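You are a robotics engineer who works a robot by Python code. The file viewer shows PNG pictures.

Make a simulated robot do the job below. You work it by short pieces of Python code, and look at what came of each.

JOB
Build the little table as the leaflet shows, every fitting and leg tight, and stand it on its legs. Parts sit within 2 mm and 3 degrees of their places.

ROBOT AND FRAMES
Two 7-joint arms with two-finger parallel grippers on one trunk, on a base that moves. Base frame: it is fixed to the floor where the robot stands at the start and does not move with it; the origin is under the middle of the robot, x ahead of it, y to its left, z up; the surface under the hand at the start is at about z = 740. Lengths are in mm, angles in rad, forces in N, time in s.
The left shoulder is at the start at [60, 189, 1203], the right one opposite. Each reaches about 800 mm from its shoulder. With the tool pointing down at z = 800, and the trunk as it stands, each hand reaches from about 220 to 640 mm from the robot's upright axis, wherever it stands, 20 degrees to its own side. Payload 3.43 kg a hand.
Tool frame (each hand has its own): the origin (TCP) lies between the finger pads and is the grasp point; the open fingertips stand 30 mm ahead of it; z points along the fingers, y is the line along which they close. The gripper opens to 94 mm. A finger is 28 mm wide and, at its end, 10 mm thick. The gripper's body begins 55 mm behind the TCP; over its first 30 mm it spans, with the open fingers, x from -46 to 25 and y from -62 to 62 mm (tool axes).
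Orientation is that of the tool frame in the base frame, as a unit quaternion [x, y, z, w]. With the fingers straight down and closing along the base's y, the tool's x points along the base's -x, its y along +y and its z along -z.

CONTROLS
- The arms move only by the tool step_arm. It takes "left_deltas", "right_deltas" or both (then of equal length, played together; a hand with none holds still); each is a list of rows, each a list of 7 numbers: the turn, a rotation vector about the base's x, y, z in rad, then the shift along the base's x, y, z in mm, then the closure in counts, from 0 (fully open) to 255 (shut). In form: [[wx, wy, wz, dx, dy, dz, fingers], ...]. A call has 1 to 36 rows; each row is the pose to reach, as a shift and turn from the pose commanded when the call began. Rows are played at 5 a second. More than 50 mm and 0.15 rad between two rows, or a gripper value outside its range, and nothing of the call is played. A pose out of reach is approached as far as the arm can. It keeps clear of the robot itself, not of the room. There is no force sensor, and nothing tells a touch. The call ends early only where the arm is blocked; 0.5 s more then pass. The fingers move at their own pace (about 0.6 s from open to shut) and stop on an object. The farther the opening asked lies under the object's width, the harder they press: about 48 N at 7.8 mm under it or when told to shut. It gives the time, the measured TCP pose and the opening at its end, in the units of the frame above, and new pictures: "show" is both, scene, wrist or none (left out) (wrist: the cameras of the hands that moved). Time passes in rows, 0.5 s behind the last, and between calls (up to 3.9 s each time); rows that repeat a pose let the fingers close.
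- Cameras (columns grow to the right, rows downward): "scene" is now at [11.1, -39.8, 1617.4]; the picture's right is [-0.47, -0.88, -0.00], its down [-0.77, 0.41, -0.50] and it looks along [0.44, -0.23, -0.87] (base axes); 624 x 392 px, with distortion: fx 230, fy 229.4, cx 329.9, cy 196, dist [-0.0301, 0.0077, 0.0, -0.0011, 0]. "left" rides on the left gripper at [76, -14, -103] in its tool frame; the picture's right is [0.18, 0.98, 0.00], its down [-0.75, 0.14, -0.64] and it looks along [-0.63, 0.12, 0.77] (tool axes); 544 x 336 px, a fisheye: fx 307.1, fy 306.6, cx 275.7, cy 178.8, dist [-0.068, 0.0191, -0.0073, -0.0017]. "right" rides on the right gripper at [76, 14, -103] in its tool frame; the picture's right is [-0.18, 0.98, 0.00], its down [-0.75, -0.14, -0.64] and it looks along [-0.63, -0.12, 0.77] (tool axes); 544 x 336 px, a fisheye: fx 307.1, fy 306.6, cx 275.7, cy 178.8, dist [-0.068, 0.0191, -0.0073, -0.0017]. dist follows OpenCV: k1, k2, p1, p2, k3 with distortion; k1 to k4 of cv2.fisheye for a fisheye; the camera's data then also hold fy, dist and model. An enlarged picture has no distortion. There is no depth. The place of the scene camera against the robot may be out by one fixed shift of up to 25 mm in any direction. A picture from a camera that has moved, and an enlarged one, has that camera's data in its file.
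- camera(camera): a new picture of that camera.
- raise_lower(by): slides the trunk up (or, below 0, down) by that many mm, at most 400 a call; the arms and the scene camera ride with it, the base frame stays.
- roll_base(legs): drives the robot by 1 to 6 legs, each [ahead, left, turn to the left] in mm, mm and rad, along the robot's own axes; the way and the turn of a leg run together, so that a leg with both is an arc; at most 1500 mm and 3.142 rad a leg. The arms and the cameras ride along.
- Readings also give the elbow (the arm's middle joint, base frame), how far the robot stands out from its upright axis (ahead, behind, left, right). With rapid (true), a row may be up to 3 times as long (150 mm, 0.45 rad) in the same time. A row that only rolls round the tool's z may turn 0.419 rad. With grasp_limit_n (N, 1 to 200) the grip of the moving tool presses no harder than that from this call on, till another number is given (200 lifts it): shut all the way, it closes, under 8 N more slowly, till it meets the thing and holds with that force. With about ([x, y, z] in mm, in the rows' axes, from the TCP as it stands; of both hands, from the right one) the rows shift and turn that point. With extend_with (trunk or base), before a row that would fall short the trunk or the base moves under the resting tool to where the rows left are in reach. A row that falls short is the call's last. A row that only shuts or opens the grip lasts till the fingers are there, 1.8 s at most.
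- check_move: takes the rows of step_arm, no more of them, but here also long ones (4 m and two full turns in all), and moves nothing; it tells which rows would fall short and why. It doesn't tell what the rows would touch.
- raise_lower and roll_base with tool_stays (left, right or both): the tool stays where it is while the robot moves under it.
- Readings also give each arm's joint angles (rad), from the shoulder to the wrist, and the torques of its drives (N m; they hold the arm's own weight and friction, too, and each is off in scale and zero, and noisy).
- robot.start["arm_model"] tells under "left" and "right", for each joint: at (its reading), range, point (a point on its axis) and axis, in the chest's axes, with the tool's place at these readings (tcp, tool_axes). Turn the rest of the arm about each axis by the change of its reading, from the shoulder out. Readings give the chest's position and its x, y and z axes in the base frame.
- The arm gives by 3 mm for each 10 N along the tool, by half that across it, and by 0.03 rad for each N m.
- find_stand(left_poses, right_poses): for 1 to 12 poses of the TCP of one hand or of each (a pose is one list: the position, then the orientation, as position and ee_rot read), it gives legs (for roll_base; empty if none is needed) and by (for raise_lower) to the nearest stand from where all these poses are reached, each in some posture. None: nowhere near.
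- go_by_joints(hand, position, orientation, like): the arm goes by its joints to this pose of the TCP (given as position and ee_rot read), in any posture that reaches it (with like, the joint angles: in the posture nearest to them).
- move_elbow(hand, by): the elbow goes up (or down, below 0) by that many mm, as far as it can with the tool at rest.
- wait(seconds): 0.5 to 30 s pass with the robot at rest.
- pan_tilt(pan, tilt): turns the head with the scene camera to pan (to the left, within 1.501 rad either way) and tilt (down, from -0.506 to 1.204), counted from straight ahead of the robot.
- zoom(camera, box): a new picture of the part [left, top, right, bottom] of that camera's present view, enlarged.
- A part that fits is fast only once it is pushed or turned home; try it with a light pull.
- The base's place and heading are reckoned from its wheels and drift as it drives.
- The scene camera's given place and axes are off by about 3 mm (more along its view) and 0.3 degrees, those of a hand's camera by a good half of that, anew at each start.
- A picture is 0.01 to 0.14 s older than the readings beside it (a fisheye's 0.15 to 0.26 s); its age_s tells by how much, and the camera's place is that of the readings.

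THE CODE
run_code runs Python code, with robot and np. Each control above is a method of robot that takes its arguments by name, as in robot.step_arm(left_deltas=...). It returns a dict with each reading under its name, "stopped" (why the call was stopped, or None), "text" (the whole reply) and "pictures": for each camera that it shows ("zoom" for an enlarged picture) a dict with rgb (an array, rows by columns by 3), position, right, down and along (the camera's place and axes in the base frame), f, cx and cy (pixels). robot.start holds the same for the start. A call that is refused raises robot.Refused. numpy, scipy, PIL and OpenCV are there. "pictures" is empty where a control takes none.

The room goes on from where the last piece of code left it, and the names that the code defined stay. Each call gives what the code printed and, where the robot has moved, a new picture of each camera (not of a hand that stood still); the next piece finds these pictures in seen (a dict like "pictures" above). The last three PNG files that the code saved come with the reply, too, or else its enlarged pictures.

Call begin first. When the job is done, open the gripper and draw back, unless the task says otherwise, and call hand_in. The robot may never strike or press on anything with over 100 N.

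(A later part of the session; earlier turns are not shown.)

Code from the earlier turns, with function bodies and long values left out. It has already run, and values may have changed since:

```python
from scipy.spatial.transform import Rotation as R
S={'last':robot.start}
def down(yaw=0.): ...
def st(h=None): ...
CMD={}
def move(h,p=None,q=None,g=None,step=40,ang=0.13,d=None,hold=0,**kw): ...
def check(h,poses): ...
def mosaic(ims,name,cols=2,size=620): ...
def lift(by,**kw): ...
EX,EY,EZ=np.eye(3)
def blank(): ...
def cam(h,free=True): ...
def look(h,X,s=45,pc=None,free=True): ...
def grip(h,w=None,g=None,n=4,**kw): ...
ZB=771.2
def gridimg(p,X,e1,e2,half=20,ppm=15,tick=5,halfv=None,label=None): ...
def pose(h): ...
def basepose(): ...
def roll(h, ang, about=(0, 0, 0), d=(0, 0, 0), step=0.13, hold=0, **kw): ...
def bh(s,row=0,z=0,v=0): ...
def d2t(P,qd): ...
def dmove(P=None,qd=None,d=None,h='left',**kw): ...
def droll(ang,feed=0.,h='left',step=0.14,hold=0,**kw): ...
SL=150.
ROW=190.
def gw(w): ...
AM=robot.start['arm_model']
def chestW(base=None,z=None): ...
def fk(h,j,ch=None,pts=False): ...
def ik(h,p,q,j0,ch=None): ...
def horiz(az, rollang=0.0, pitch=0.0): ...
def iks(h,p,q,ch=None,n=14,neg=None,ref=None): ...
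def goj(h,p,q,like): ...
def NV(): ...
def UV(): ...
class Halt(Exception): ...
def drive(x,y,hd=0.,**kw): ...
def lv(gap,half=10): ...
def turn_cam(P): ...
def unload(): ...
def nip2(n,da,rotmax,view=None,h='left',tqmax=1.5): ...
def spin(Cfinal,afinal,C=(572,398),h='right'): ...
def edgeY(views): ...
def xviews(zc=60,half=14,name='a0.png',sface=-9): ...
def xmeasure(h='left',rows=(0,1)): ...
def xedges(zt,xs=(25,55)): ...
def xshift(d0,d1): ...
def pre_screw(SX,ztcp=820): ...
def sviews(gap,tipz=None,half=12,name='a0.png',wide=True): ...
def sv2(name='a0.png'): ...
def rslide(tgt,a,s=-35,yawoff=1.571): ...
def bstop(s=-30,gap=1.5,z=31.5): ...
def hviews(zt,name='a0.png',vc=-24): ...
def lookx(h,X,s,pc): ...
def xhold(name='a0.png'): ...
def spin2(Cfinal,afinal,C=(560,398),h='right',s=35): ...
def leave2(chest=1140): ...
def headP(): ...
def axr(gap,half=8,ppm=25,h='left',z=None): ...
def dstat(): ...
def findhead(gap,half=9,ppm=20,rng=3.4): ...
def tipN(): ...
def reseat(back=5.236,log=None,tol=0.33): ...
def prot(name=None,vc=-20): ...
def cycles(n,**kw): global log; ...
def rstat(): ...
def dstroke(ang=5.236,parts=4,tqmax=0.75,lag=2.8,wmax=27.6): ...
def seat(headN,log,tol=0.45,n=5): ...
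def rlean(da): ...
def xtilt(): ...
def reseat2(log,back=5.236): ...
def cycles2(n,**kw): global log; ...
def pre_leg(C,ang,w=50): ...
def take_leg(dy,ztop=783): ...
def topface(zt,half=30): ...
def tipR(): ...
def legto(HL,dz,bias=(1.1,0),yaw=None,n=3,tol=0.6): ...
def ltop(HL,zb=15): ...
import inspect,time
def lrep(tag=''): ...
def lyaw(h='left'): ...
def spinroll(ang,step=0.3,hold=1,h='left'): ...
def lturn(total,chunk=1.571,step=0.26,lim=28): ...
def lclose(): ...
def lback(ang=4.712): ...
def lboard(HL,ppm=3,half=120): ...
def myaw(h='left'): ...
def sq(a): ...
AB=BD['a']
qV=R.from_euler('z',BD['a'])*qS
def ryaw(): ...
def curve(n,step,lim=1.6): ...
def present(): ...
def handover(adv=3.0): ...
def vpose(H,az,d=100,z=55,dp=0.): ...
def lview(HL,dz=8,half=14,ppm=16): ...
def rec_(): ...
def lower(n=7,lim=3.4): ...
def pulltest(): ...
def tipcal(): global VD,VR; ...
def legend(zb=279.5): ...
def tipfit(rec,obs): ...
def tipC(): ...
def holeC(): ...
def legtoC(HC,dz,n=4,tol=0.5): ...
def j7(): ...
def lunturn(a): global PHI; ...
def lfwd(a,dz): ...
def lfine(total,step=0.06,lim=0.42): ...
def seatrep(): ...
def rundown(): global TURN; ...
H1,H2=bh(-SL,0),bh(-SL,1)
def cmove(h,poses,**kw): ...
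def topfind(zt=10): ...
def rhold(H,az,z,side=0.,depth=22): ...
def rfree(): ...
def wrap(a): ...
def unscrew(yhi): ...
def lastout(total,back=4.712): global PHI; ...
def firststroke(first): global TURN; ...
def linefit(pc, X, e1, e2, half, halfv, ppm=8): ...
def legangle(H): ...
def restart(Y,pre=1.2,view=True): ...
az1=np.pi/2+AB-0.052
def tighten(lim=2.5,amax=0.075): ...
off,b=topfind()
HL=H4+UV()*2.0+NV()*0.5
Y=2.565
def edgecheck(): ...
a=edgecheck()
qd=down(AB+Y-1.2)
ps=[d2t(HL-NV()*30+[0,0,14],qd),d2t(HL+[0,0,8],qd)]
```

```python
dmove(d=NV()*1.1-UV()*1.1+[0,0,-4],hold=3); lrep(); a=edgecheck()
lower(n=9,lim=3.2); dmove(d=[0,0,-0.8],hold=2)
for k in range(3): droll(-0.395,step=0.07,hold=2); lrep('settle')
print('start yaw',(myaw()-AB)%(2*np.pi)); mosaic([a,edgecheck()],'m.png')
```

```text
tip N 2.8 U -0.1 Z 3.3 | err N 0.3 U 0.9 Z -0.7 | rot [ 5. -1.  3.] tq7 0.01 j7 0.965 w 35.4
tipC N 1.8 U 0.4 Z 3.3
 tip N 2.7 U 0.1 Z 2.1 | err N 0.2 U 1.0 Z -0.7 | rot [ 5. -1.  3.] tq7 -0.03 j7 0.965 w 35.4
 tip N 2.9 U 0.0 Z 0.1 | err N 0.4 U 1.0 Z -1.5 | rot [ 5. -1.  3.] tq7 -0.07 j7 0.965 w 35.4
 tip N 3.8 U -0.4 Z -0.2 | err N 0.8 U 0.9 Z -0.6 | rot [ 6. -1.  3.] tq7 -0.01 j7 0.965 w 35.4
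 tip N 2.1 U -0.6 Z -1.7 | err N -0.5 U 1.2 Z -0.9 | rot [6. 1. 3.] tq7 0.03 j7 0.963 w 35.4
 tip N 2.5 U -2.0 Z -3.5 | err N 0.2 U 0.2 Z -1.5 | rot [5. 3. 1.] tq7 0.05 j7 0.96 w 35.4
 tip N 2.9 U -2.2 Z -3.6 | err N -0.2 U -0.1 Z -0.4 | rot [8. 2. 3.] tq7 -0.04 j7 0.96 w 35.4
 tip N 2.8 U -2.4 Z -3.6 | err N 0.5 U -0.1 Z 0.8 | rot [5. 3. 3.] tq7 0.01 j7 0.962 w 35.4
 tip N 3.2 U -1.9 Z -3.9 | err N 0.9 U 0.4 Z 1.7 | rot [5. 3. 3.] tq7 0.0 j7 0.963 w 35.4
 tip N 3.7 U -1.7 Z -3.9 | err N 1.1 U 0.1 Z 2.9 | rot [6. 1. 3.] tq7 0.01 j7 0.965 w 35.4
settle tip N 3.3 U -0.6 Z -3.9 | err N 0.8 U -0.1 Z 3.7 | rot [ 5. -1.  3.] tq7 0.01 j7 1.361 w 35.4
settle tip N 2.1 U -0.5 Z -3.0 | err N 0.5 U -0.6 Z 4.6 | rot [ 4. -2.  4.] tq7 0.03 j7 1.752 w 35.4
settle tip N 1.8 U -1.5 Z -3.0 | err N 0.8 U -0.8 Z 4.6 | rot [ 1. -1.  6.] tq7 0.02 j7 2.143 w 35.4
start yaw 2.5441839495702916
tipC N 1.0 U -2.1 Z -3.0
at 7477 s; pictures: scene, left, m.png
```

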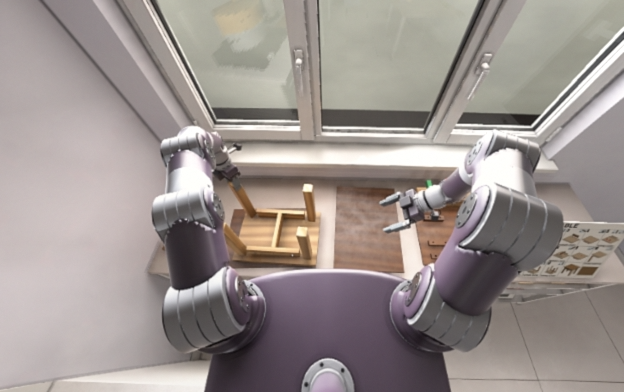

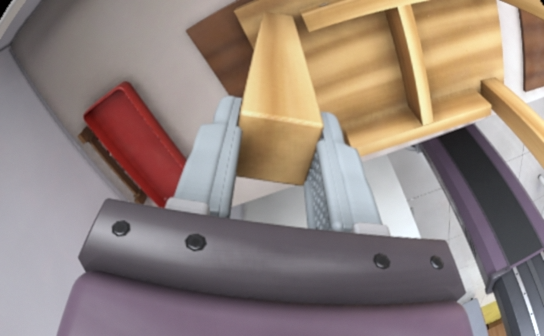

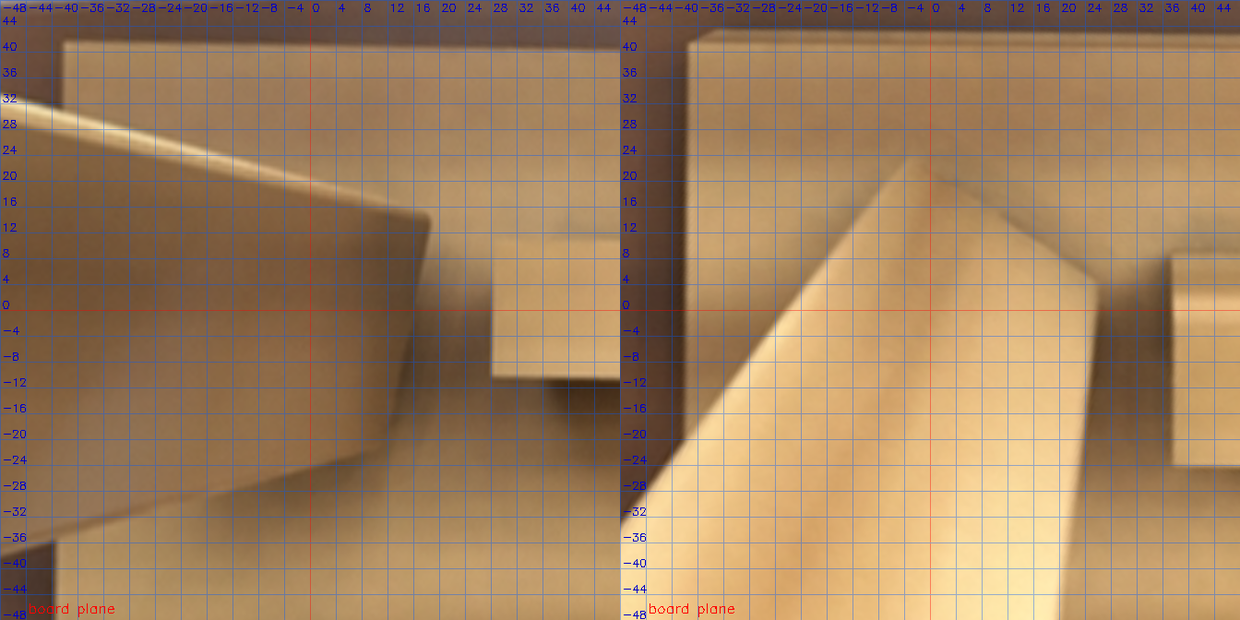

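```python
TURN=0
for k in range(5):
    droll(1.0,feed=0.19,step=0.12,hold=1); TURN+=1.0; lrep(k)
    if abs(dstat()['rot'])>35: raise Halt('torque')
pulltest(); held=(pose('left')[0]-CMD['left'][0])[2]<-1.5; dmove(d=[0,0,-3.4],hold=2); lrep()
if not held: raise Halt('not held')
grip('left',42,n=4); off,a=topfind()
if np.abs(off).max()>4.5: raise Halt('off')
grip('left',66,n=3); move('left',q=down(lyaw()),d=[0,0,1.5],hold=4); off,b=topfind(); mosaic([a,b],'m.png')
```

```text
0 tip N 2.5 U -2.4 Z -3.2 | err N -0.1 U -1.2 Z 4.6 | rot [5. 0. 2.] tq7 -0.04 j7 1.152 w 35.4
1 tip N 2.5 U -4.7 Z -3.4 | err N 0.3 U -1.4 Z 4.6 | rot [ 8.  1. -2.] tq7 -0.1 j7 0.136 w 35.4
2 tip N 0.6 U -4.7 Z -4.1 | err N 0.5 U -1.1 Z 4.0 | rot [ 9. -1.  1.] tq7 -0.03 j7 -0.888 w 35.4
3 tip N 0.8 U -2.8 Z -3.5 | err N 0.4 U -1.0 Z 4.8 | rot [ 3. -2. -0.] tq7 -0.05 j7 -1.892 w 35.4
4 tip N -0.0 U -1.3 Z -3.2 | err N 0.7 U -0.8 Z 5.3 | rot [ 6. -4. -3.] tq7 0.0 j7 -2.876 w 35.4
pull tip N 0.9 U -1.6 Z -4.5 | err N 0.6 U 0.3 Z -2.8 | rot [-0. -4. -2.] tq7 0.01 j7 -2.882 w 35.4
rose -1.3 of 6.8
 tip N 0.8 U -1.7 Z -4.5 | err N 0.9 U -0.3 Z 0.6 | rot [ 2. -4. -3.] tq7 -0.01 j7 -2.878 w 35.4
leg top in tool: x -5.1 y 2.1 width 36.8
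Traceback (most recent call last):
  File "code532", line 8, in <module>
    if np.abs(off).max()>4.5: raise Halt('off')
                              ^^^^^^^^^^^^^^^^^
Halt: off
at 7493 s; pictures: scene, left, 9520_zoom.png
```

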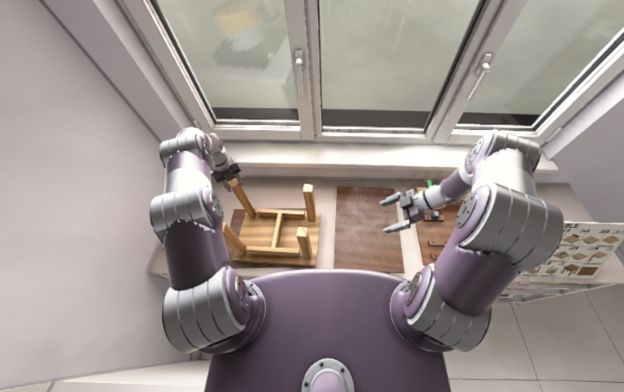

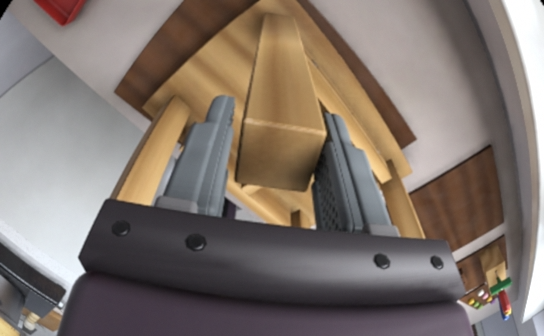

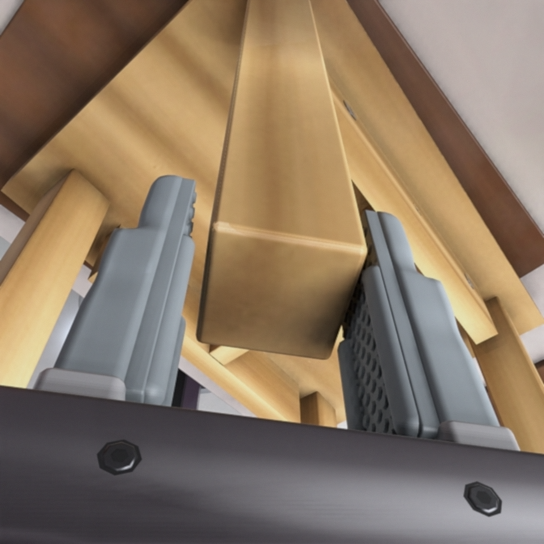

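```python
grip('left',66,n=3); move('left',q=down(lyaw()),d=CMD['left'][1].apply([-2.8,1.7,0])+[0,0,2.0],hold=4); off,b=topfind(); lrep(); mosaic([a,b],'m.png')
```

```text
leg top in tool: x -1.1 y -0.0 width 36.5
 tip N -0.0 U 0.2 Z -4.3 | err N 0.3 U -0.2 Z -1.2 | rot [ 6. -6. -5.] tq7 -0.03 j7 -2.855 w 66.3
at 7495 s; pictures: scene, left, m.png
```

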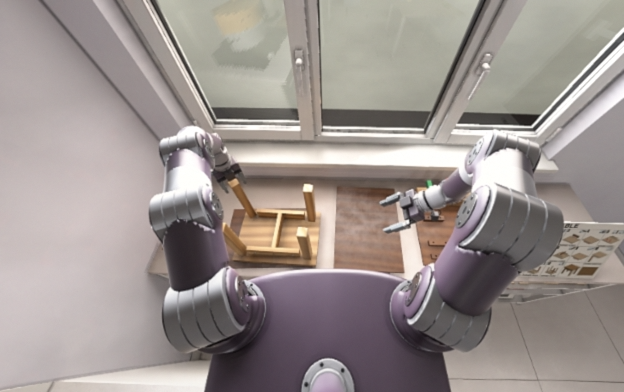

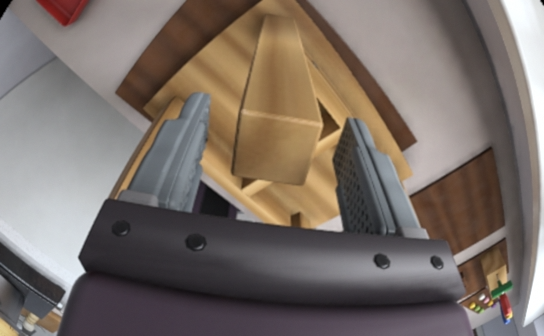

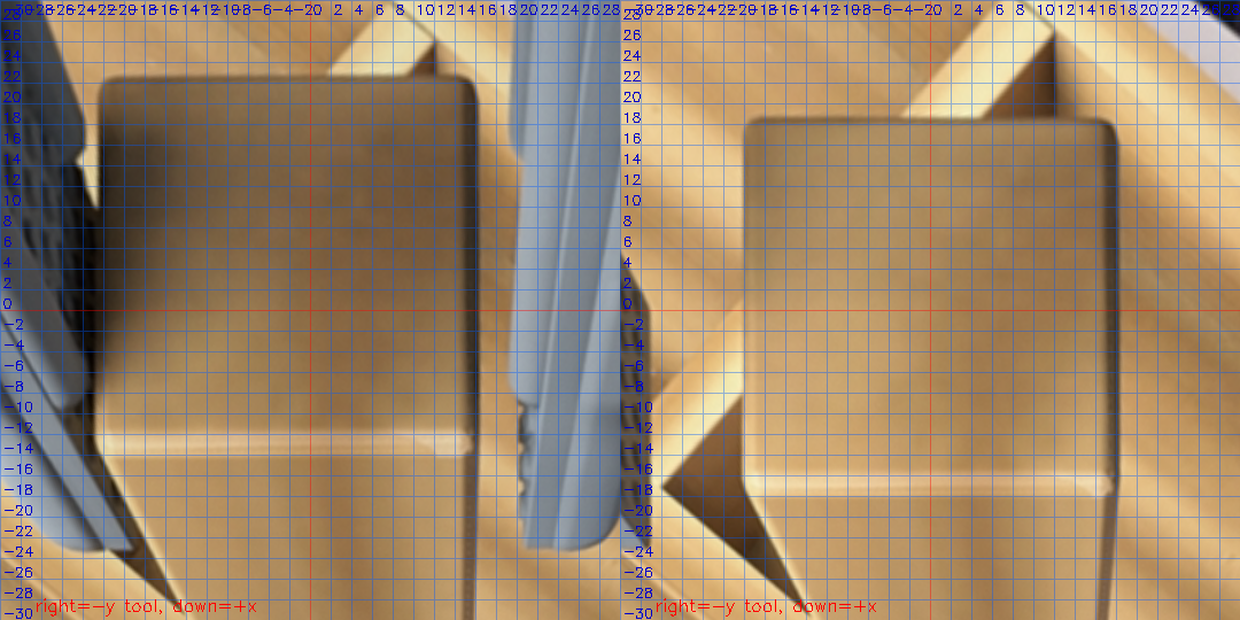

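```python
move('left',d=[0,0,2.0]); rundown(); lrep(); st('left'); blank()
for z_ in (100,160): print(z_,check('right',[([480,-20,1000],qV),vpose(H1,az1,85,z_),vpose(H1,az1,21,z_)])[:200])
```

```text
turned 4.71 [(0.04, 1), (-0.03, 0), (-0.03, -10)] w 35.5 errZ -2.8
turned 4.71 [(0.0, -1), (0.05, 3), (-0.07, -8)] w 35.3 errZ -0.2
turned 4.71 [(-0.09, -7), (0.0, -1), (0.05, -1)] w 35.4 errZ -0.9
turned 4.71 [(-0.03, 1), (0.06, -3), (0.0, -3)] w 35.2 errZ -0.7
turned 4.71 [(0.03, -1), (-0.06, -3), (0.01, -1)] w 35.5 errZ -1.9
turned 4.71 [(-0.05, -5), (-0.05, -3), (0.0, 1)] w 35.1 errZ -1.1
turned 4.71 [(-0.03, -1), (-0.04, 0), (-0.02, 1)] w 35.2 errZ -1.6
turned 4.71 [(-0.05, -5), (-0.03, -8), (0.0, -1)] w 35.5 errZ -0.9
turned 4.71 [(0.02, -3), (-0.01, 2), (0.03, -3)] w 35.3 errZ -2.5
turned 4.71 [(-0.05, -7), (0.01, -1), (0.09, -1)] w 35.5 errZ -1.0
turned 2.08 [(-0.06, 2), (-0.02, -1), (-0.05, -2), (-0.07, -2), (-0.04, 1), (-0.05, -2)] w 35.7 errZ -1.3
TORQUE [(1.32, -0.05, 0), (1.38, -0.1, 7), (1.44, -0.09, 8), (1.5, -0.35, 5), (1.56, -0.22, 9), (1.62, -0.55, 14)]
TURN 55.82 past square -0.144 {'tq': -0.5, 'rot': 12, 'lag': 0.6, 'w': 35.7, 'j7': -1.836, 'rw': 94.1} -> at 2.4 Nm: 0.008
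 tip N -3.9 U 0.4 Z -13.5 | err N -0.6 U 0.7 Z -2.1 | rot [  6.   2. -12.] tq7 -0.5 j7 -1.836 w 35.7
left p [ 667.5  466.3 1048.2] x [-0.101, 0.995, 0.002] z [-0.006, 0.001, -1.0] grip 35.7 j [0.367, 1.307, 0.262, 0.785, -0.005, 0.789, -1.836]
100 every row is in reach
160 every row is in reach
at 7649 s; pictures: scene, left, n.png
```

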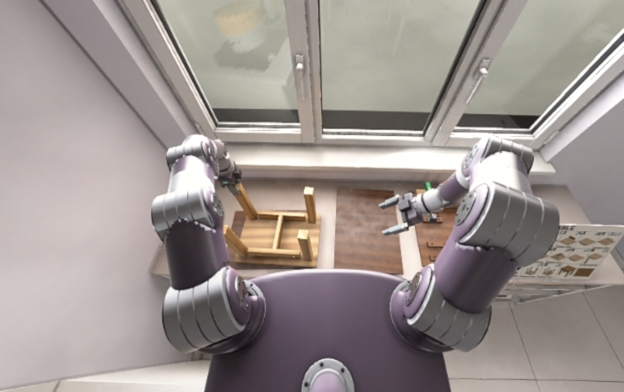

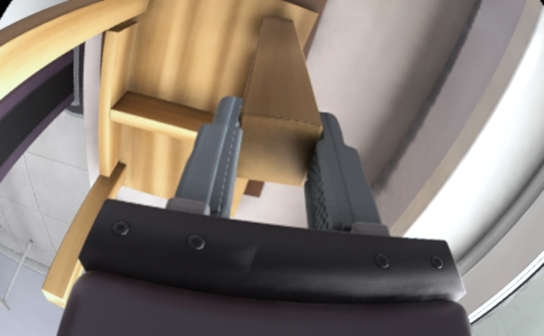

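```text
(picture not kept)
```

```python
roll('left',-0.01); grip('left',66,n=4); move('left',d=[0,0,3.0],hold=3); off,a=topfind()
cmove('right',[([480,-20,1000],qV),vpose(H1,az1,85,140)],hold=4); st('right')
dv=np.array([np.cos(az1),np.sin(az1),0]); rv_=np.array([np.sin(az1),-np.cos(az1),0])
X=H1+[0,0,60]-dv*18; z=look('right',X,110,free=False)
mosaic([a,gridimg(z,X,rv_,-EZ,66,5,4,label='near face of leg 10, foot at -60')],'m.png')
```

```text
leg top in tool: x 2.9 y -0.0 width 34.8
right p [456.3  88.6 909.9] x [-0.065, -0.658, -0.75] z [0.068, 0.747, -0.661] grip 94.1 j [-0.14, 0.993, 1.459, 0.595, 1.724, 0.831, -3.014]
at 7656 s; pictures: scene, right, left, m.png
```

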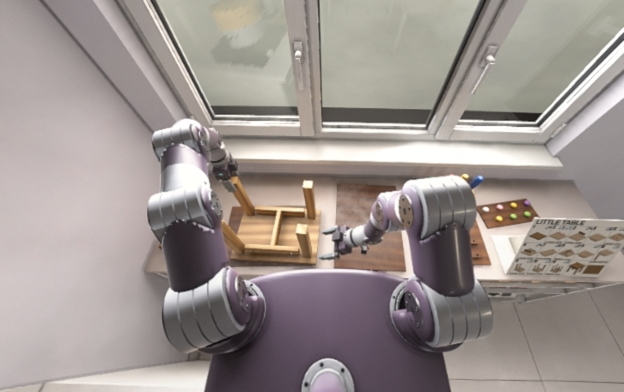

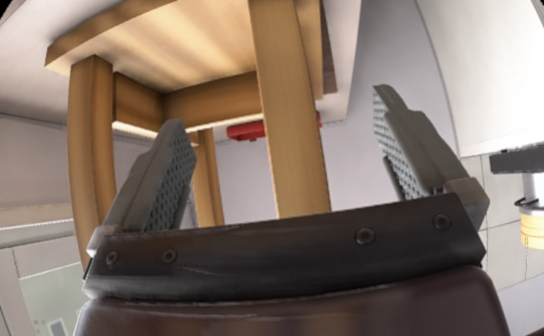

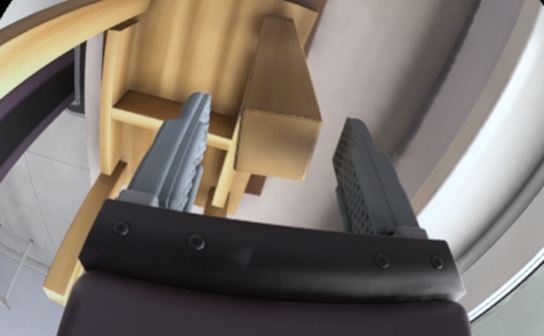

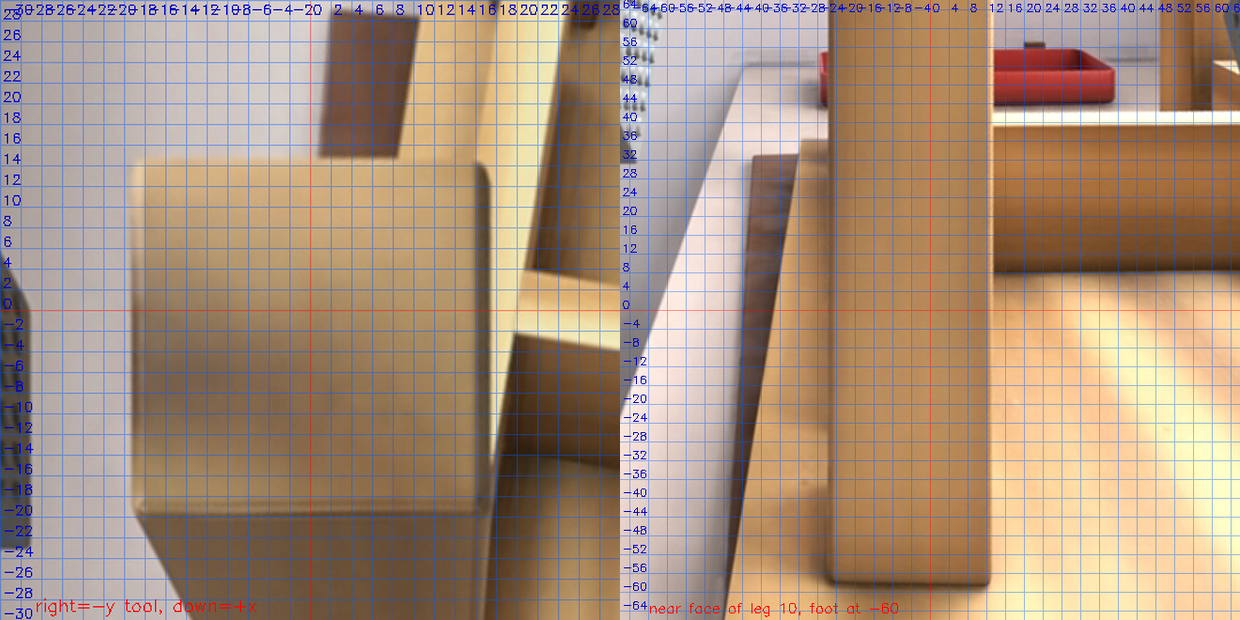

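```python
rhold(H1,az1,140,-4.3,20); r0=pose('right')[0].copy()
move('left',d=[0,0,-1.0],hold=3); off,a=topfind(); move('left',d=CMD['left'][1].apply([off[0]-1.0,off[1],0])*0.8,hold=1); lclose(); print(pose('left')[0],dstat())
tighten(2.45)
grip('left',66,n=4); rfree(); move('left',d=[0,0,40]-NV()*10,step=20); move('left',q=down(AB),hold=4)
mosaic(legangle(HL)+[a],'m.png')
```

```text
[ 1.   0.7 -0.5]
p [457.  156.4 910.6] err [-1.5  0.3 -0.6] rot(tool) [-6.  5.  0.] j7 -2.934 tq7 -0.27 w 39.7
leg top in tool: x 0.6 y 0.2 width 35.0
[ 668.93  465.16 1051.2 ] {'tq': 0.01, 'rot': 2, 'lag': -0.7, 'w': 35.1, 'j7': -1.834, 'rw': 39.7}
[(-0.034, -1.81, 51, 35.7, 0.0), (-0.022, -1.94, 56, 35.7, 0.0), (-0.008, -2.12, 57, 35.7, 0.0), (0.003, -2.21, 63, 35.7, 0.0), (0.017, -2.43, 64, 35.8, 0.1), (0.032, -2.39, 65, 35.9, 0.0), (0.046, -2.43, 68, 36.0, 0.1), (0.057, -2.45, 72, 36.5, 0.1)]
{'tq': -0.74, 'rot': 18, 'lag': 0.8, 'w': 35.7, 'j7': -2.025, 'rw': 39.7} 0.039444340209028095
top edges (slope, + = clockwise): (0.014, 0.1) (0.012, -2.2) (0.01, -4.5) (0.048, -2.5)
board edges: [(0.016, 1.2), (-0.16, -8.0)] [(-0.16, -8.0), (0.046, 1.2)]
at 7681 s; pictures: scene, right, left, m.png
```

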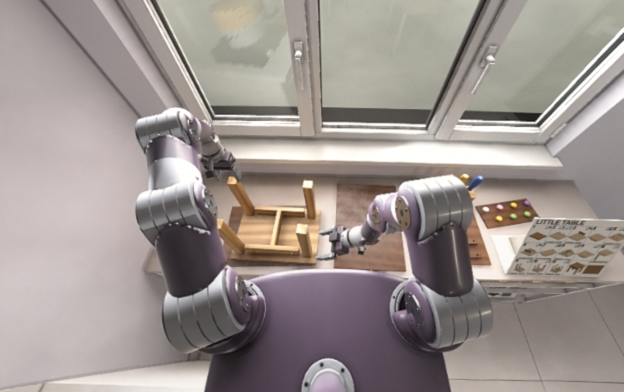

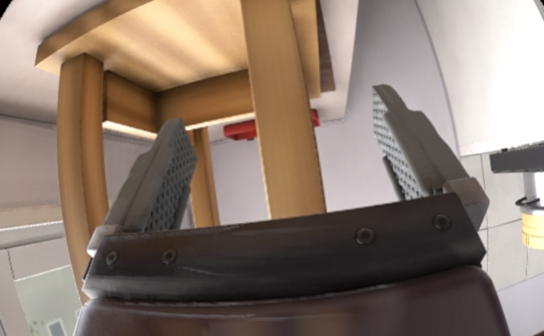

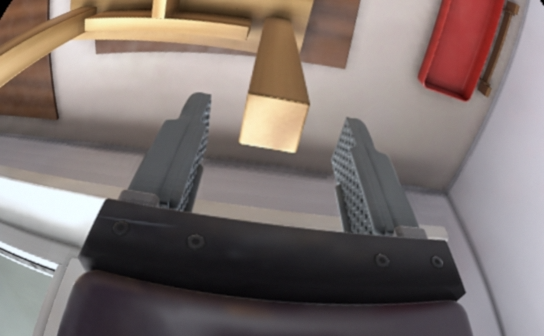

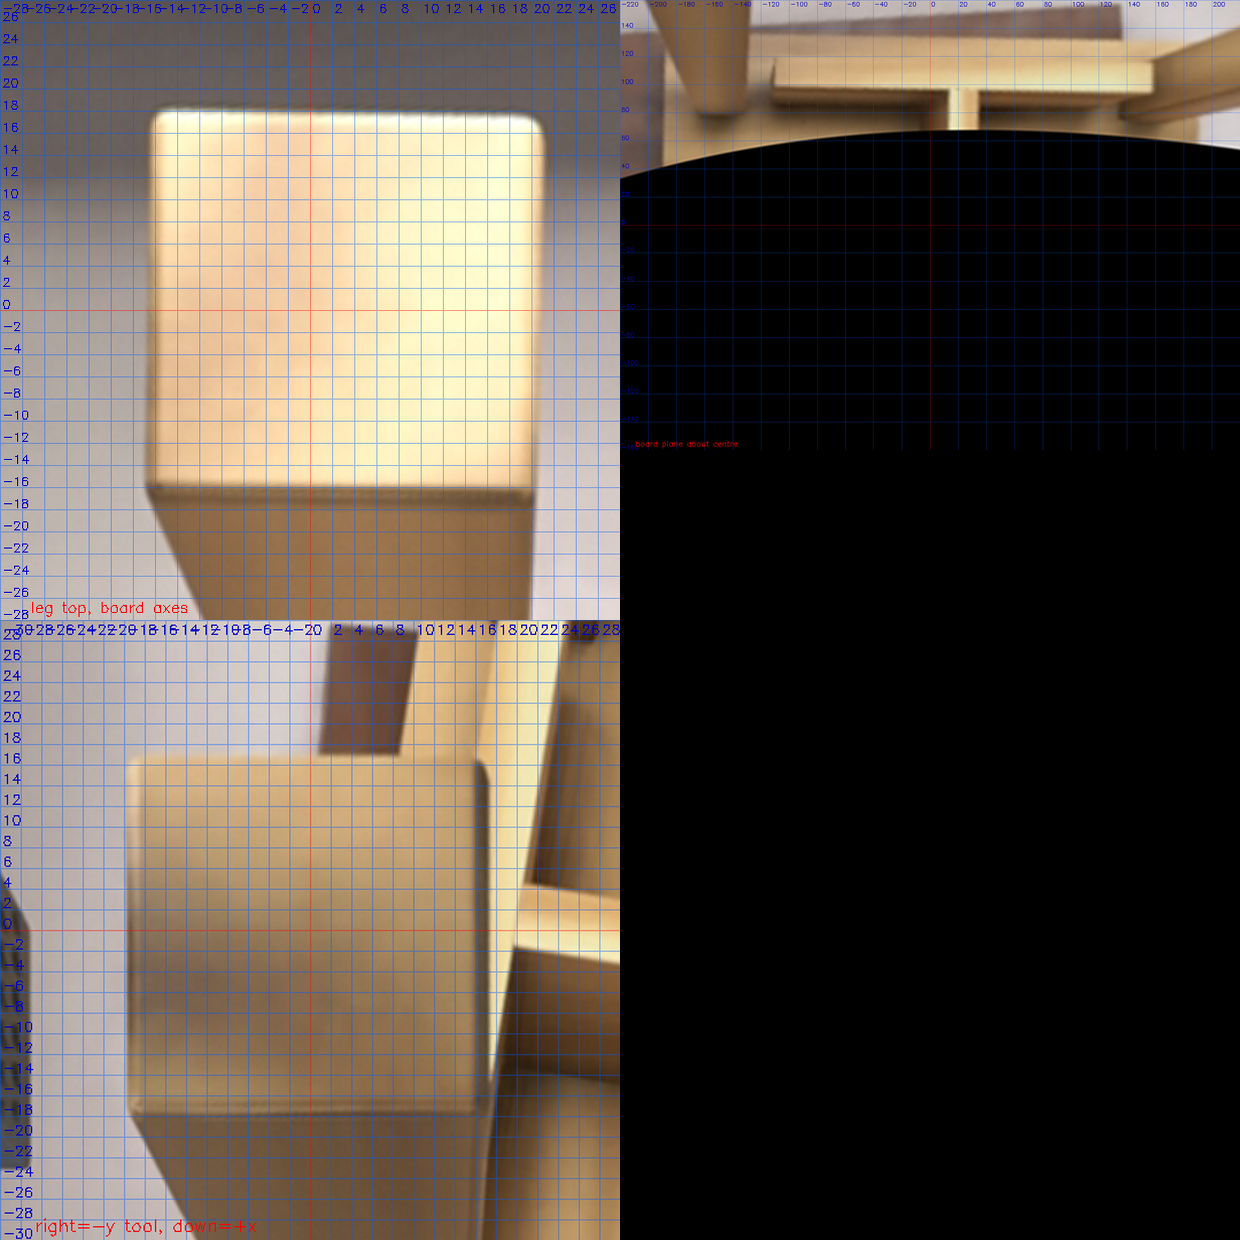

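```python
move('left',[560,400,1160],down(0)); move('right',[480,-20,1000],qV)
for h in('left','right'):
    print(h,np.round(AM[h]['point'],0).tolist(),np.round(AM[h]['axis'],2).tolist(),np.round(AM[h]['tcp'],0),AM[h]['at'],AM[h]['range'])
print(S['last']['chest position'], S['last']['stands out'], basepose())
pc=cam('scene'); mosaic([gridimg(pc,[600,150,747],-EY,-EX,620,1,50,halfv=300,label='mat plane about (600,150)')],'m.png',cols=1,size=1240)
```

```text
left [[59.0, 191.0, -100.0], [59.0, 191.0, 0.0], [145.0, 148.0, 127.0], [260.0, 90.0, 226.0], [335.0, 53.0, 184.0], [444.0, -2.0, 46.0], [444.0, -2.0, -24.0]] [[-0.0, 0.0, 1.0], [0.45, 0.89, -0.0], [0.45, 0.89, -0.0], [0.45, 0.89, -0.0], [-0.59, 0.3, 0.75], [0.45, 0.89, -0.0], [-0.0, 0.0, 1.0]] [ 444.   -2. -159.] [-0.46443, 0.65066, 0.04974, 1.71863, 0.00087, 0.72222, 0.46373] [[-2.25147, 2.25147], [-0.31416, 2.70526], [-0.45379, 1.65806], [0.03491, 2.56563], [-2.86234, 2.86234], [-2.00713, 0.95993], [-3.00197, 3.00197]]
right [[59.0, -187.0, -99.0], [59.0, -187.0, 1.0], [60.0, -236.0, 152.0], [63.0, -372.0, 240.0], [64.0, -447.0, 185.0], [67.0, -543.0, 28.0], [67.0, -544.0, -42.0]] [[0.0, -0.0, -1.0], [1.0, 0.02, 0.0], [1.0, 0.02, 0.0], [1.0, 0.02, 0.0], [0.01, -0.52, -0.85], [1.0, 0.02, 0.0], [0.0, -0.0, -1.0]] [  67. -544. -177.] [1.55003, 0.31364, 0.4674, 1.80938, -0.00017, 0.55065, -1.55003] [[-2.25147, 2.25147], [-0.31416, 2.70526], [-0.45379, 1.65806], [0.03491, 2.56563], [-2.86234, 2.86234], [-2.00713, 0.95993], [-3.00197, 3.00197]]
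[91.9, 74.8, 1369.4] [500.0, 261.0, 362.0, 317.0] [111.78  85.19   0.  ]
at 7685 s; pictures: scene, right, left, m.png
```

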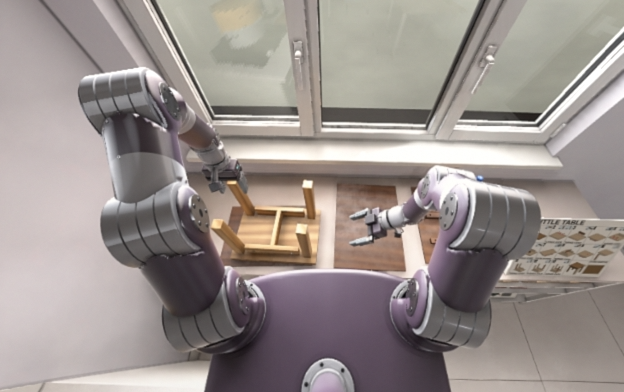

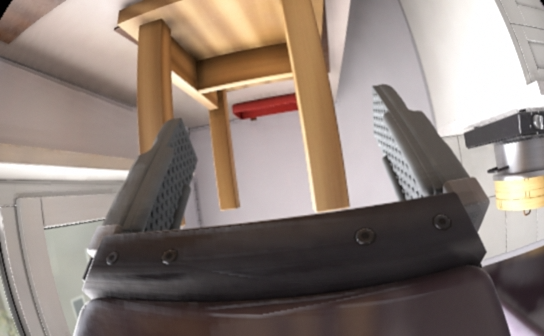

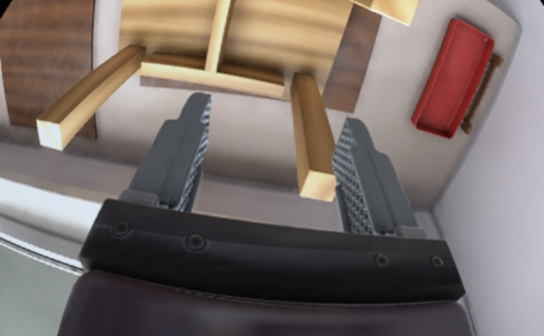

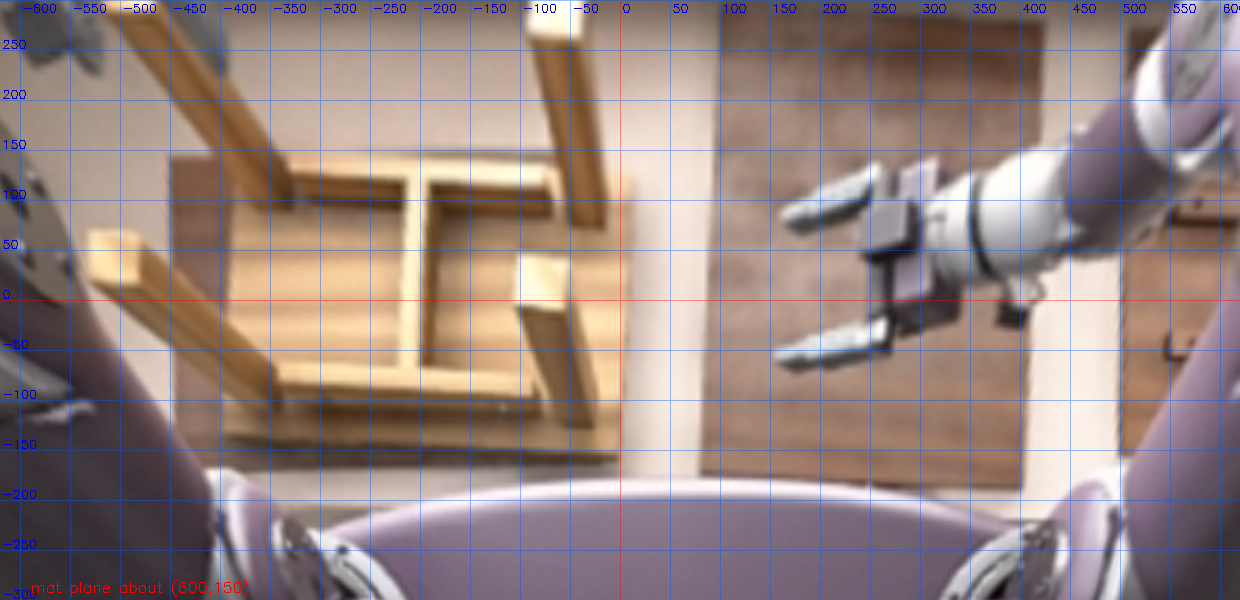

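```python
AT=AB-0.015
TCn=np.r_[bh(0,0.5)[:2]+[-0.8,0.0],ZB]; print(TCn,AT)
def hand_in_table(h,row,th,hg,camup,d=14):
    # pose of the hand in the table's frame (x=N, y=U, z up; origin at the centre of the inner face)
    sg=1 if h=='left' else -1
    q=horiz(-sg*np.pi/2,np.pi if camup else 0.,th)
    return np.array([(row-0.5)*ROW,sg*(SL+d),hg]),q
def tpose(G,a,phi,hg):
    Rt=R.from_euler('z',a)*R.from_euler('y',phi); return np.array(G,float)-Rt.apply([0,0,hg]),Rt
def hpose(tp,hp): return tp[0]+tp[1].apply(hp[0]),tp[1]*hp[1]
def traj(G0,a0,Gf,af,hg,Ge=None):
    Ge=np.r_[Gf[:2],747+270-hg] if Ge is None else Ge
    L=[tpose(G0,a0,0,hg),tpose(G0+[0,0,40],a0,0,hg)]
    for t in (0.25,0.5,0.75,1): L.append(tpose((G0+[0,0,40])*(1-t)+np.array(Gf)*t,a0*(1-t)+af*t,0,hg))
    for p in np.linspace(0,np.pi,13)[1:]: L.append(tpose(Gf,af,p,hg))
    L.append(tpose(Ge,af,np.pi,hg)); return L
def evalh(h,hp,L,ch):
    best=None; lo,hi=np.array(AM[h]['range']).T
    for j in iks(h,*hpose(L[0],hp),ch=ch,n=10):
        js=[j]; es=[0]
        for tp in L[1:]:
            j,e=ik(h,*hpose(tp,hp),j,ch); js.append(j); es.append(e)
        js=np.array(js); m=np.minimum(js-lo,hi-js).min(0)
        sc=(max(es),-m[4:].min())
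        if best is None or (round(sc[0]),sc[1])<(round(best[0][0]),best[0][1]): best=(sc,js,np.array(es))
    return best
print(horiz(np.pi/2,0,0.3).apply(EZ),horiz(np.pi/2,0,0.3).apply(EX),horiz(np.pi/2,np.pi,0.3).apply(EX))
t0=time.time(); hg=60
for th in (0.0,0.17):
  for cz in (1250,1380):
    ch=(np.array([112,85,cz]),R.identity())
    L=traj(TCn+[0,0,hg],AT,[540,100,1035],0.,hg)
    for h,row in(('left',0),('right',1)):
        for cu in (True,False):
            b=evalh(h,hand_in_table(h,row,th,hg,cu),L,ch)
            print(th,cz,h,'up' if cu else 'down',None if b is None else (np.round(b[0],2),b[2].round(0).tolist(),b[1][0].round(2),b[1][-1].round(2)))
print(time.time()-t0)
```

```text
[564.72 321.41 771.2 ] -0.05801755254300068
[ 0.    0.96 -0.3 ] [-0.   -0.3  -0.96] [0.   0.3  0.96]
0.0 1250 left up None
0.0 1250 left down None
0.0 1250 right up None
0.0 1250 right down None
0.0 1380 left up None
0.0 1380 left down None
0.0 1380 right up None
0.0 1380 right down None
0.17 1250 left up None
0.17 1250 left down None
0.17 1250 right up None
0.17 1250 right down None
0.17 1380 left up None
0.17 1380 left down None
0.17 1380 right up None
0.17 1380 right down None
33.254026889801025
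at 7685 s; pictures: none, as the robot has not moved
```

```python
def planar(h):
    P=np.array(AM[h]['point']); return P
mL=AM['left']; Pm=np.array(mL['point'])
# table of forearm pitch ranges: sample the three pitch joints
rng2=np.array(mL['range']); N_=60
J2,J3,J4=np.meshgrid(*[np.linspace(rng2[i][0]+0.03,rng2[i][1]-0.06,N_) for i in(1,2,3)],indexing='ij')
def arm2d(j2,j3,j4):
    u=np.array([Pm[5][0]-Pm[1][0],Pm[5][1]-Pm[1][1]]); u/=np.linalg.norm(u)
    Q=[(p[:2]-Pm[1][:2])@u+1j*(p[2]-Pm[1][2]) for p in Pm]; at=mL['at']
    r1=np.exp(-1j*(j2-at[1])); r2=r1*np.exp(-1j*(j3-at[2])); r3=r2*np.exp(-1j*(j4-at[3]))
    ax=np.array(mL['axis'][4]); f=-(ax[:2]@u+1j*ax[2])
    return r1*Q[2]+r2*(Q[3]-Q[2])+r3*(Q[5]-Q[3]),-np.angle(r3*f)
W2,FP=arm2d(J2.ravel(),J3.ravel(),J4.ravel())
from scipy.spatial import cKDTree
KD=cKDTree(np.c_[W2.real,W2.imag])
def bend(h,p,q,ch):
    # smallest wrist bend over the elbow postures; None if the wrist is out of reach
    z=q.apply(EZ); w=p-205*z; sh=ch[0]+ch[1].apply(AM[h]['point'][1]); v=w-sh; r=np.hypot(v[0],v[1])
    ix=KD.query_ball_point([r,v[2]],7)
    if len(ix)==0: return None
    fp=FP[ix]; F=np.c_[np.cos(fp)*v[0]/r,np.cos(fp)*v[1]/r,-np.sin(fp)]
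    b=np.arccos(F@z); return round(float(b.min()),2),round(float(b.max()),2),int(np.hypot(r,v[2]))
print(bend('left',*CMD['left'],chestW()),S['last']['left_joint angles'][5])
hg=60
for th in (0,0.2,0.4):
    for cz in (950,1020,1090,1160):
        ch=(np.array([112,85,cz]),R.identity()); tp=tpose(TCn+[0,0,hg],AT,0,hg)
        print('pick th',th,'cz',cz,[bend(h,*hpose(tp,hand_in_table(h,row,th,hg,True)),ch) for h,row in(('left',0),('right',1))])
for th in (0,0.2):
  for Xf in (480,540):
    for dz in (120,200,280,360):
        ch=(np.array([112,85,1030+dz]),R.identity()); o=[]
        for h,row in(('left',0),('right',1)):
            bs=[bend(h,*hpose(tpose([Xf,85,1030],0,p,hg),hand_in_table(h,row,th,hg,True)),ch) for p in np.linspace(0,np.pi,7)]
            o.append(None if None in bs else (max(b[0] for b in bs),max(b[1] for b in bs),max(b[2] for b in bs)))
        print('flip th',th,'X',Xf,'chest above',dz,o)
```

```text
(0.5, 0.97, 404) 0.567
pick th 0 cz 950 [(2.15, 2.4, 540), (1.44, 1.49, 484)]
pick th 0 cz 1020 [(2.13, 2.36, 560), (1.45, 1.5, 506)]
pick th 0 cz 1090 [(2.18, 2.44, 587), (1.45, 1.5, 536)]
pick th 0 cz 1160 [None, (1.45, 1.49, 573)]
pick th 0.2 cz 950 [(2.0, 2.28, 530), (1.31, 1.32, 476)]
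pick th 0.2 cz 1020 [(1.95, 2.21, 544), (1.31, 1.32, 493)]
pick th 0.2 cz 1090 [(1.94, 2.17, 567), (1.31, 1.32, 518)]
pick th 0.2 cz 1160 [(2.06, 2.2, 598), (1.31, 1.32, 551)]
pick th 0.4 cz 950 [(1.82, 2.16, 515), (1.14, 1.23, 474)]
pick th 0.4 cz 1020 [(1.74, 2.07, 525), (1.13, 1.2, 485)]
pick th 0.4 cz 1090 [(1.71, 1.99, 544), (1.13, 1.17, 505)]
pick th 0.4 cz 1160 [(1.72, 1.98, 571), (1.13, 1.16, 534)]
flip th 0 X 480 chest above 120 [(1.75, 1.93, 457), (1.73, 1.91, 463)]
flip th 0 X 480 chest above 200 [(1.7, 1.89, 484), (1.71, 1.87, 497)]
flip th 0 X 480 chest above 280 [(1.7, 1.87, 522), (1.7, 1.84, 542)]
flip th 0 X 480 chest above 360 [(1.73, 1.84, 569), (1.79, 1.89, 596)]
flip th 0 X 540 chest above 120 [(1.79, 1.93, 511), (1.78, 1.89, 514)]
flip th 0 X 540 chest above 200 [(1.76, 1.9, 535), (1.76, 1.87, 546)]
flip th 0 X 540 chest above 280 [(1.77, 1.88, 570), (1.79, 1.91, 586)]
flip th 0 X 540 chest above 360 [None, None]
flip th 0.2 X 480 chest above 120 [(1.93, 2.11, 468), (1.65, 1.97, 467)]
flip th 0.2 X 480 chest above 200 [(1.9, 2.08, 501), (1.65, 1.97, 503)]
flip th 0.2 X 480 chest above 280 [(1.89, 2.03, 544), (1.69, 1.96, 549)]
flip th 0.2 X 480 chest above 360 [(1.95, 2.03, 595), None]
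flip th 0.2 X 540 chest above 120 [(1.98, 2.11, 520), (1.76, 2.04, 521)]
flip th 0.2 X 540 chest above 200 [(1.96, 2.07, 550), (1.77, 2.02, 551)]
flip th 0.2 X 540 chest above 280 [(1.97, 2.05, 590), (1.84, 2.06, 594)]
flip th 0.2 X 540 chest above 360 [None, None]
at 7685 s; pictures: none, as the robot has not moved
```

```python
hg=60
L=[tpose([520,95,1030],0,p,hg) for p in np.linspace(0,np.pi,13)]
ch=(np.array([112,85,1220]),R.identity()); SOL={}
for h,row in(('left',0),('right',1)):
    for cu in (True,False):
        b=evalh(h,hand_in_table(h,row,0.,hg,cu),L,ch); SOL[h,cu]=b
        print(h,'up' if cu else 'down',None if b is None else (np.round(b[0],2),b[2].max().round(1),b[1][0].round(2),b[1][6].round(2),b[1][-1].round(2)))
ch=(np.array([112,85,1080]),R.identity())
L=[tpose(TCn+[0,0,hg],AT,0,hg)]+[tpose((TCn+[0,0,hg+30])*(1-t)+np.array([550,100,ZB+hg+30])*t,AT*(1-t),0,hg) for t in (0,.25,.5,.75,1)]
for h,row,th in(('left',0,0.5),('right',1,0.0),('right',1,0.3)):
    for cu in (True,False):
        b=evalh(h,hand_in_table(h,row,th,hg,cu),L,ch); SOL[h,cu,th]=b
        print('carry',h,th,'up' if cu else 'down',None if b is None else (np.round(b[0],2),b[2].max().round(1),b[1][0].round(2),b[1][-1].round(2)))
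```

```text
left up (array([ 0., -0.]), np.float64(0.0), array([ 0.64,  0.57,  1.18,  1.22, -2.2 , -1.67, -3.  ]), array([ 0.5 ,  0.58,  0.76,  1.36, -2.03, -1.77, -1.18]), array([ 0.4 ,  1.22,  0.36,  1.  , -1.92, -1.78,  0.53]))
left down (array([87.63, -0.  ]), np.float64(87.6), array([ 0.64,  0.99,  0.4 ,  1.8 , -2.21, -1.54, -0.04]), array([ 0.5 ,  0.9 ,  0.12,  1.79, -2.05, -1.72,  1.86]), array([ 0.43,  1.38, -0.22,  1.8 , -1.79, -1.62,  3.  ]))
right up (array([ 0.  , -0.25]), np.float64(0.0), array([ 0.37,  1.23,  0.31,  1.08, -1.89, -1.76, -2.64]), array([ 0.46,  1.38,  0.32,  1.27, -2.02, -1.65, -1.42]), array([ 0.6 ,  1.02,  0.35,  1.87, -2.16, -1.52, -0.08]))
right down (array([ 3.12, -0.  ]), np.float64(3.1), array([ 0.37,  1.3 ,  0.14,  1.2 , -1.9 , -1.75,  0.47]), array([ 0.46,  1.45,  0.18,  1.36, -2.02, -1.64,  1.71]), array([ 0.6 ,  1.31, -0.21,  2.19, -2.16, -1.49,  3.  ]))
carry left 0.5 up (array([ 0., -0.]), np.float64(0.0), array([ 0.89,  1.22,  0.23,  1.01, -2.6 , -1.64, -2.77]), array([ 0.54,  0.63,  0.63,  1.73, -2.17, -1.15, -3.  ]))
carry left 0.5 down (array([ 0.  , -0.26]), np.float64(0.0), array([ 0.89,  1.26,  0.14,  1.08, -2.61, -1.63,  0.37]), array([ 0.54,  0.72,  0.49,  1.82, -2.16, -1.13,  0.11]))
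carry right 0.0 up (array([ 0.  , -0.24]), np.float64(0.0), array([-0.11,  1.42,  0.26,  0.97, -1.43, -1.49, -2.66]), array([ 0.34,  1.44,  0.18,  0.89, -1.85, -1.77, -2.54]))
carry right 0.0 down (array([ 0.  , -0.24]), np.float64(0.0), array([-0.11,  1.49,  0.1 ,  1.08, -1.42, -1.5 ,  0.46]), array([ 0.34,  1.5 ,  0.04,  0.99, -1.85, -1.76,  0.59]))
carry right 0.3 up (array([ 0.  , -0.39]), np.float64(0.0), array([-0.12,  1.21,  0.3 ,  1.12, -1.56, -1.22, -2.61]), array([ 0.32,  1.23,  0.22,  1.06, -2.  , -1.51, -2.54]))
carry right 0.3 down (array([ 0. , -0.5]), np.float64(0.0), array([-0.12,  1.29,  0.12,  1.24, -1.55, -1.22,  0.51]), array([ 0.32,  1.3 ,  0.06,  1.17, -2.  , -1.5 ,  0.58]))
at 7685 s; pictures: none, as the robot has not moved
```

```python
cmove('right',[([500,-130,1110],qV)]); cmove('left',[([500,480,1220],down(0))]); st('left'); st('right')
tp0=tpose(TCn+[0,0,hg],AT,0,hg)
PLc,QLc=hpose(tp0,hand_in_table('left',0,0.5,hg,True)); PRc,QRc=hpose(tp0,hand_in_table('right',1,0.,hg,True))
print(PLc,PRc,S['last']['chest position'])
GL=PLc+UV()*30+[0,0,370]; GRp=PRc-UV()*200+[-40,0,340]
jL,e=ik('left',GL,QLc,np.array([0.9,1.0,0.3,1.0,-2.5,-1.7,-2.7])); print(GL,jL.round(2),e)
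jR,e=ik('right',GRp,QRc,np.array([0.2,1.2,0.3,1.0,-1.7,-1.6,-2.6])); print(GRp,jR.round(2),e)
for h,j1 in(('left',jL),('right',jR)):
    j0=np.array(S['last'][h+'_joint angles'])
    print(h,[fk(h,j0+(j1-j0)*t)[0].round(0).tolist() for t in np.linspace(0,1,7)])
```

```text
left p [ 498.5  480.  1218.8] x [-1.0, 0.005, -0.002] z [0.002, -0.001, -1.0] grip 65.8 j [0.565, 0.333, 0.51, 1.655, 0.005, 0.642, -0.578]
right p [ 500.  -129.5 1109.4] x [-0.031, -0.659, -0.751] z [0.036, 0.75, -0.66] grip 94.1 j [0.522, 0.747, 0.639, 1.536, 0.953, 0.963, -2.902]
[479.39 490.64 831.2 ] [650.05 152.18 831.2 ] [90.3, 76.4, 1390.4]
[ 480.68  520.62 1201.2 ] [ 0.92  1.12  0.26  0.91 -2.62 -1.8  -2.7 ] 0.0024333089480672843
[ 601.45  -47.64 1171.2 ] [ 0.35  1.19  0.43  1.12 -1.84 -1.68 -2.76] 0.0019094885933921577
left [[496.0, 482.0, 1219.0], [571.0, 590.0, 1226.0], [648.0, 633.0, 1253.0], [693.0, 611.0, 1264.0], [677.0, 560.0, 1247.0], [597.0, 521.0, 1216.0], [481.0, 521.0, 1201.0]]
right [[497.0, -128.0, 1110.0], [492.0, -217.0, 1040.0], [563.0, -295.0, 1021.0], [666.0, -295.0, 1047.0], [728.0, -213.0, 1092.0], [701.0, -105.0, 1136.0], [601.0, -48.0, 1171.0]]
at 7688 s; pictures: scene, right, left
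```

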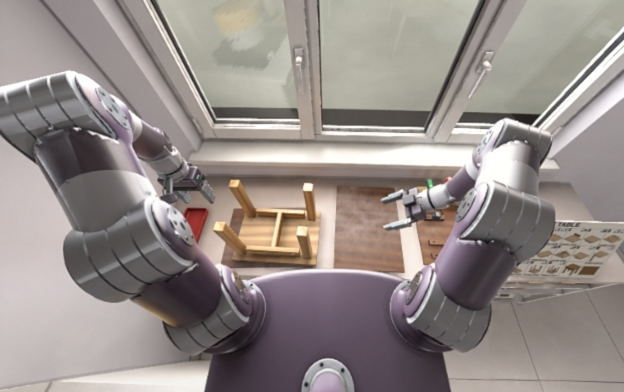

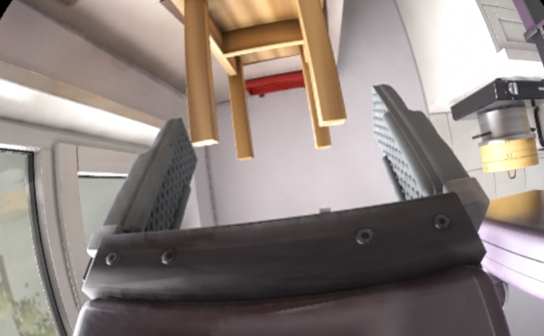

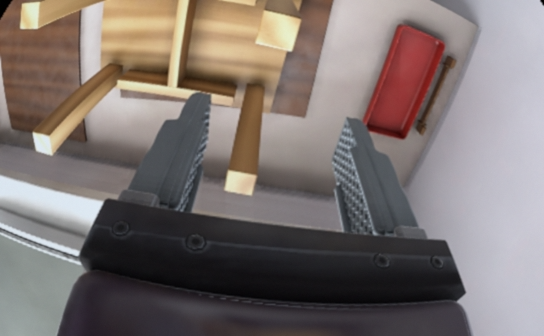

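```python
def goj2(h,p,q,j1,n=2):
    j0=np.array(S['last'][h+'_joint angles'])
    for t in np.arange(1,n)/n:
        jm=j0+(j1-j0)*t; pm,qm=fk(h,jm); r=goj(h,pm,qm,jm); st(h)
        if r['stopped']: raise Halt('stopped')
    r=goj(h,p,q,j1); st(h)
    if r['stopped']: raise Halt('stopped')
goj2('left',GL,QLc,jL)
goj2('right',GRp,QRc,jR,n=3); print(S['last']['chest position'])
```

```text
left p [ 692.3  612.  1263.6] x [0.371, 0.625, 0.686] z [0.849, 0.07, -0.523] grip 65.8 j [0.752, 0.738, 0.365, 1.302, -1.309, -0.585, -1.641]
left p [ 481.   521.8 1200.8] x [-0.026, -0.479, 0.877] z [-0.049, -0.876, -0.48] grip 65.8 j [0.929, 1.114, 0.281, 0.906, -2.623, -1.798, -2.709]
right p [ 564.8 -292.1 1022.4] x [0.701, -0.689, 0.187] z [0.175, -0.088, -0.981] grip 94.1 j [0.457, 0.862, 0.621, 1.37, -0.019, 0.093, -2.806]
right p [ 729.4 -211.5 1092.3] x [0.499, 0.136, 0.856] z [0.815, 0.263, -0.517] grip 94.1 j [0.401, 1.011, 0.548, 1.234, -0.908, -0.787, -2.798]
right p [ 602.9  -47.8 1172. ] x [0.001, 0.006, 1.0] z [0.065, 0.998, -0.006] grip 94.1 j [0.351, 1.148, 0.503, 1.087, -1.833, -1.676, -2.754]
[93.3, 76.2, 1391.0]
at 7697 s; pictures: scene, right, left
```

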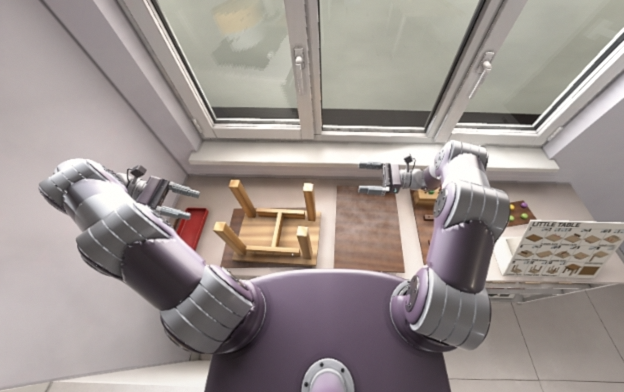

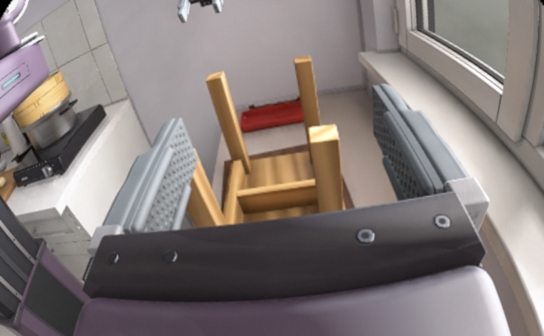

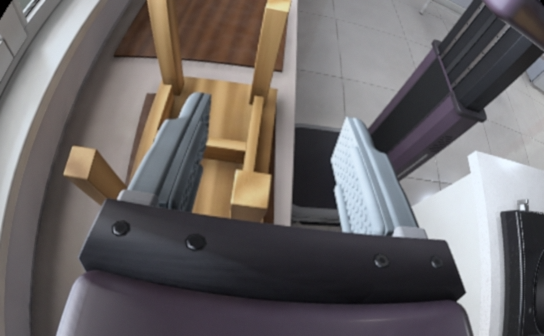

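```python
cmove('left',[(GL+UV()*25,QLc)],g=gw(66))
lift(-150); st('left'); st('right'); print(S['last']['chest position']); blank()
```

```text
left p [ 481.3  543.8 1051.4] x [-0.029, -0.48, 0.877] z [-0.047, -0.875, -0.481] grip 65.8 j [0.953, 1.22, 0.23, 0.75, -2.628, -1.892, -2.676]
right p [ 602.2  -47.7 1020.6] x [0.001, -0.001, 1.0] z [0.057, 0.998, 0.001] grip 94.1 j [0.351, 1.173, 0.475, 1.096, -1.836, -1.681, -2.758]
[91.9, 74.9, 1243.8]
at 7700 s; pictures: scene, right, left, n.png
```

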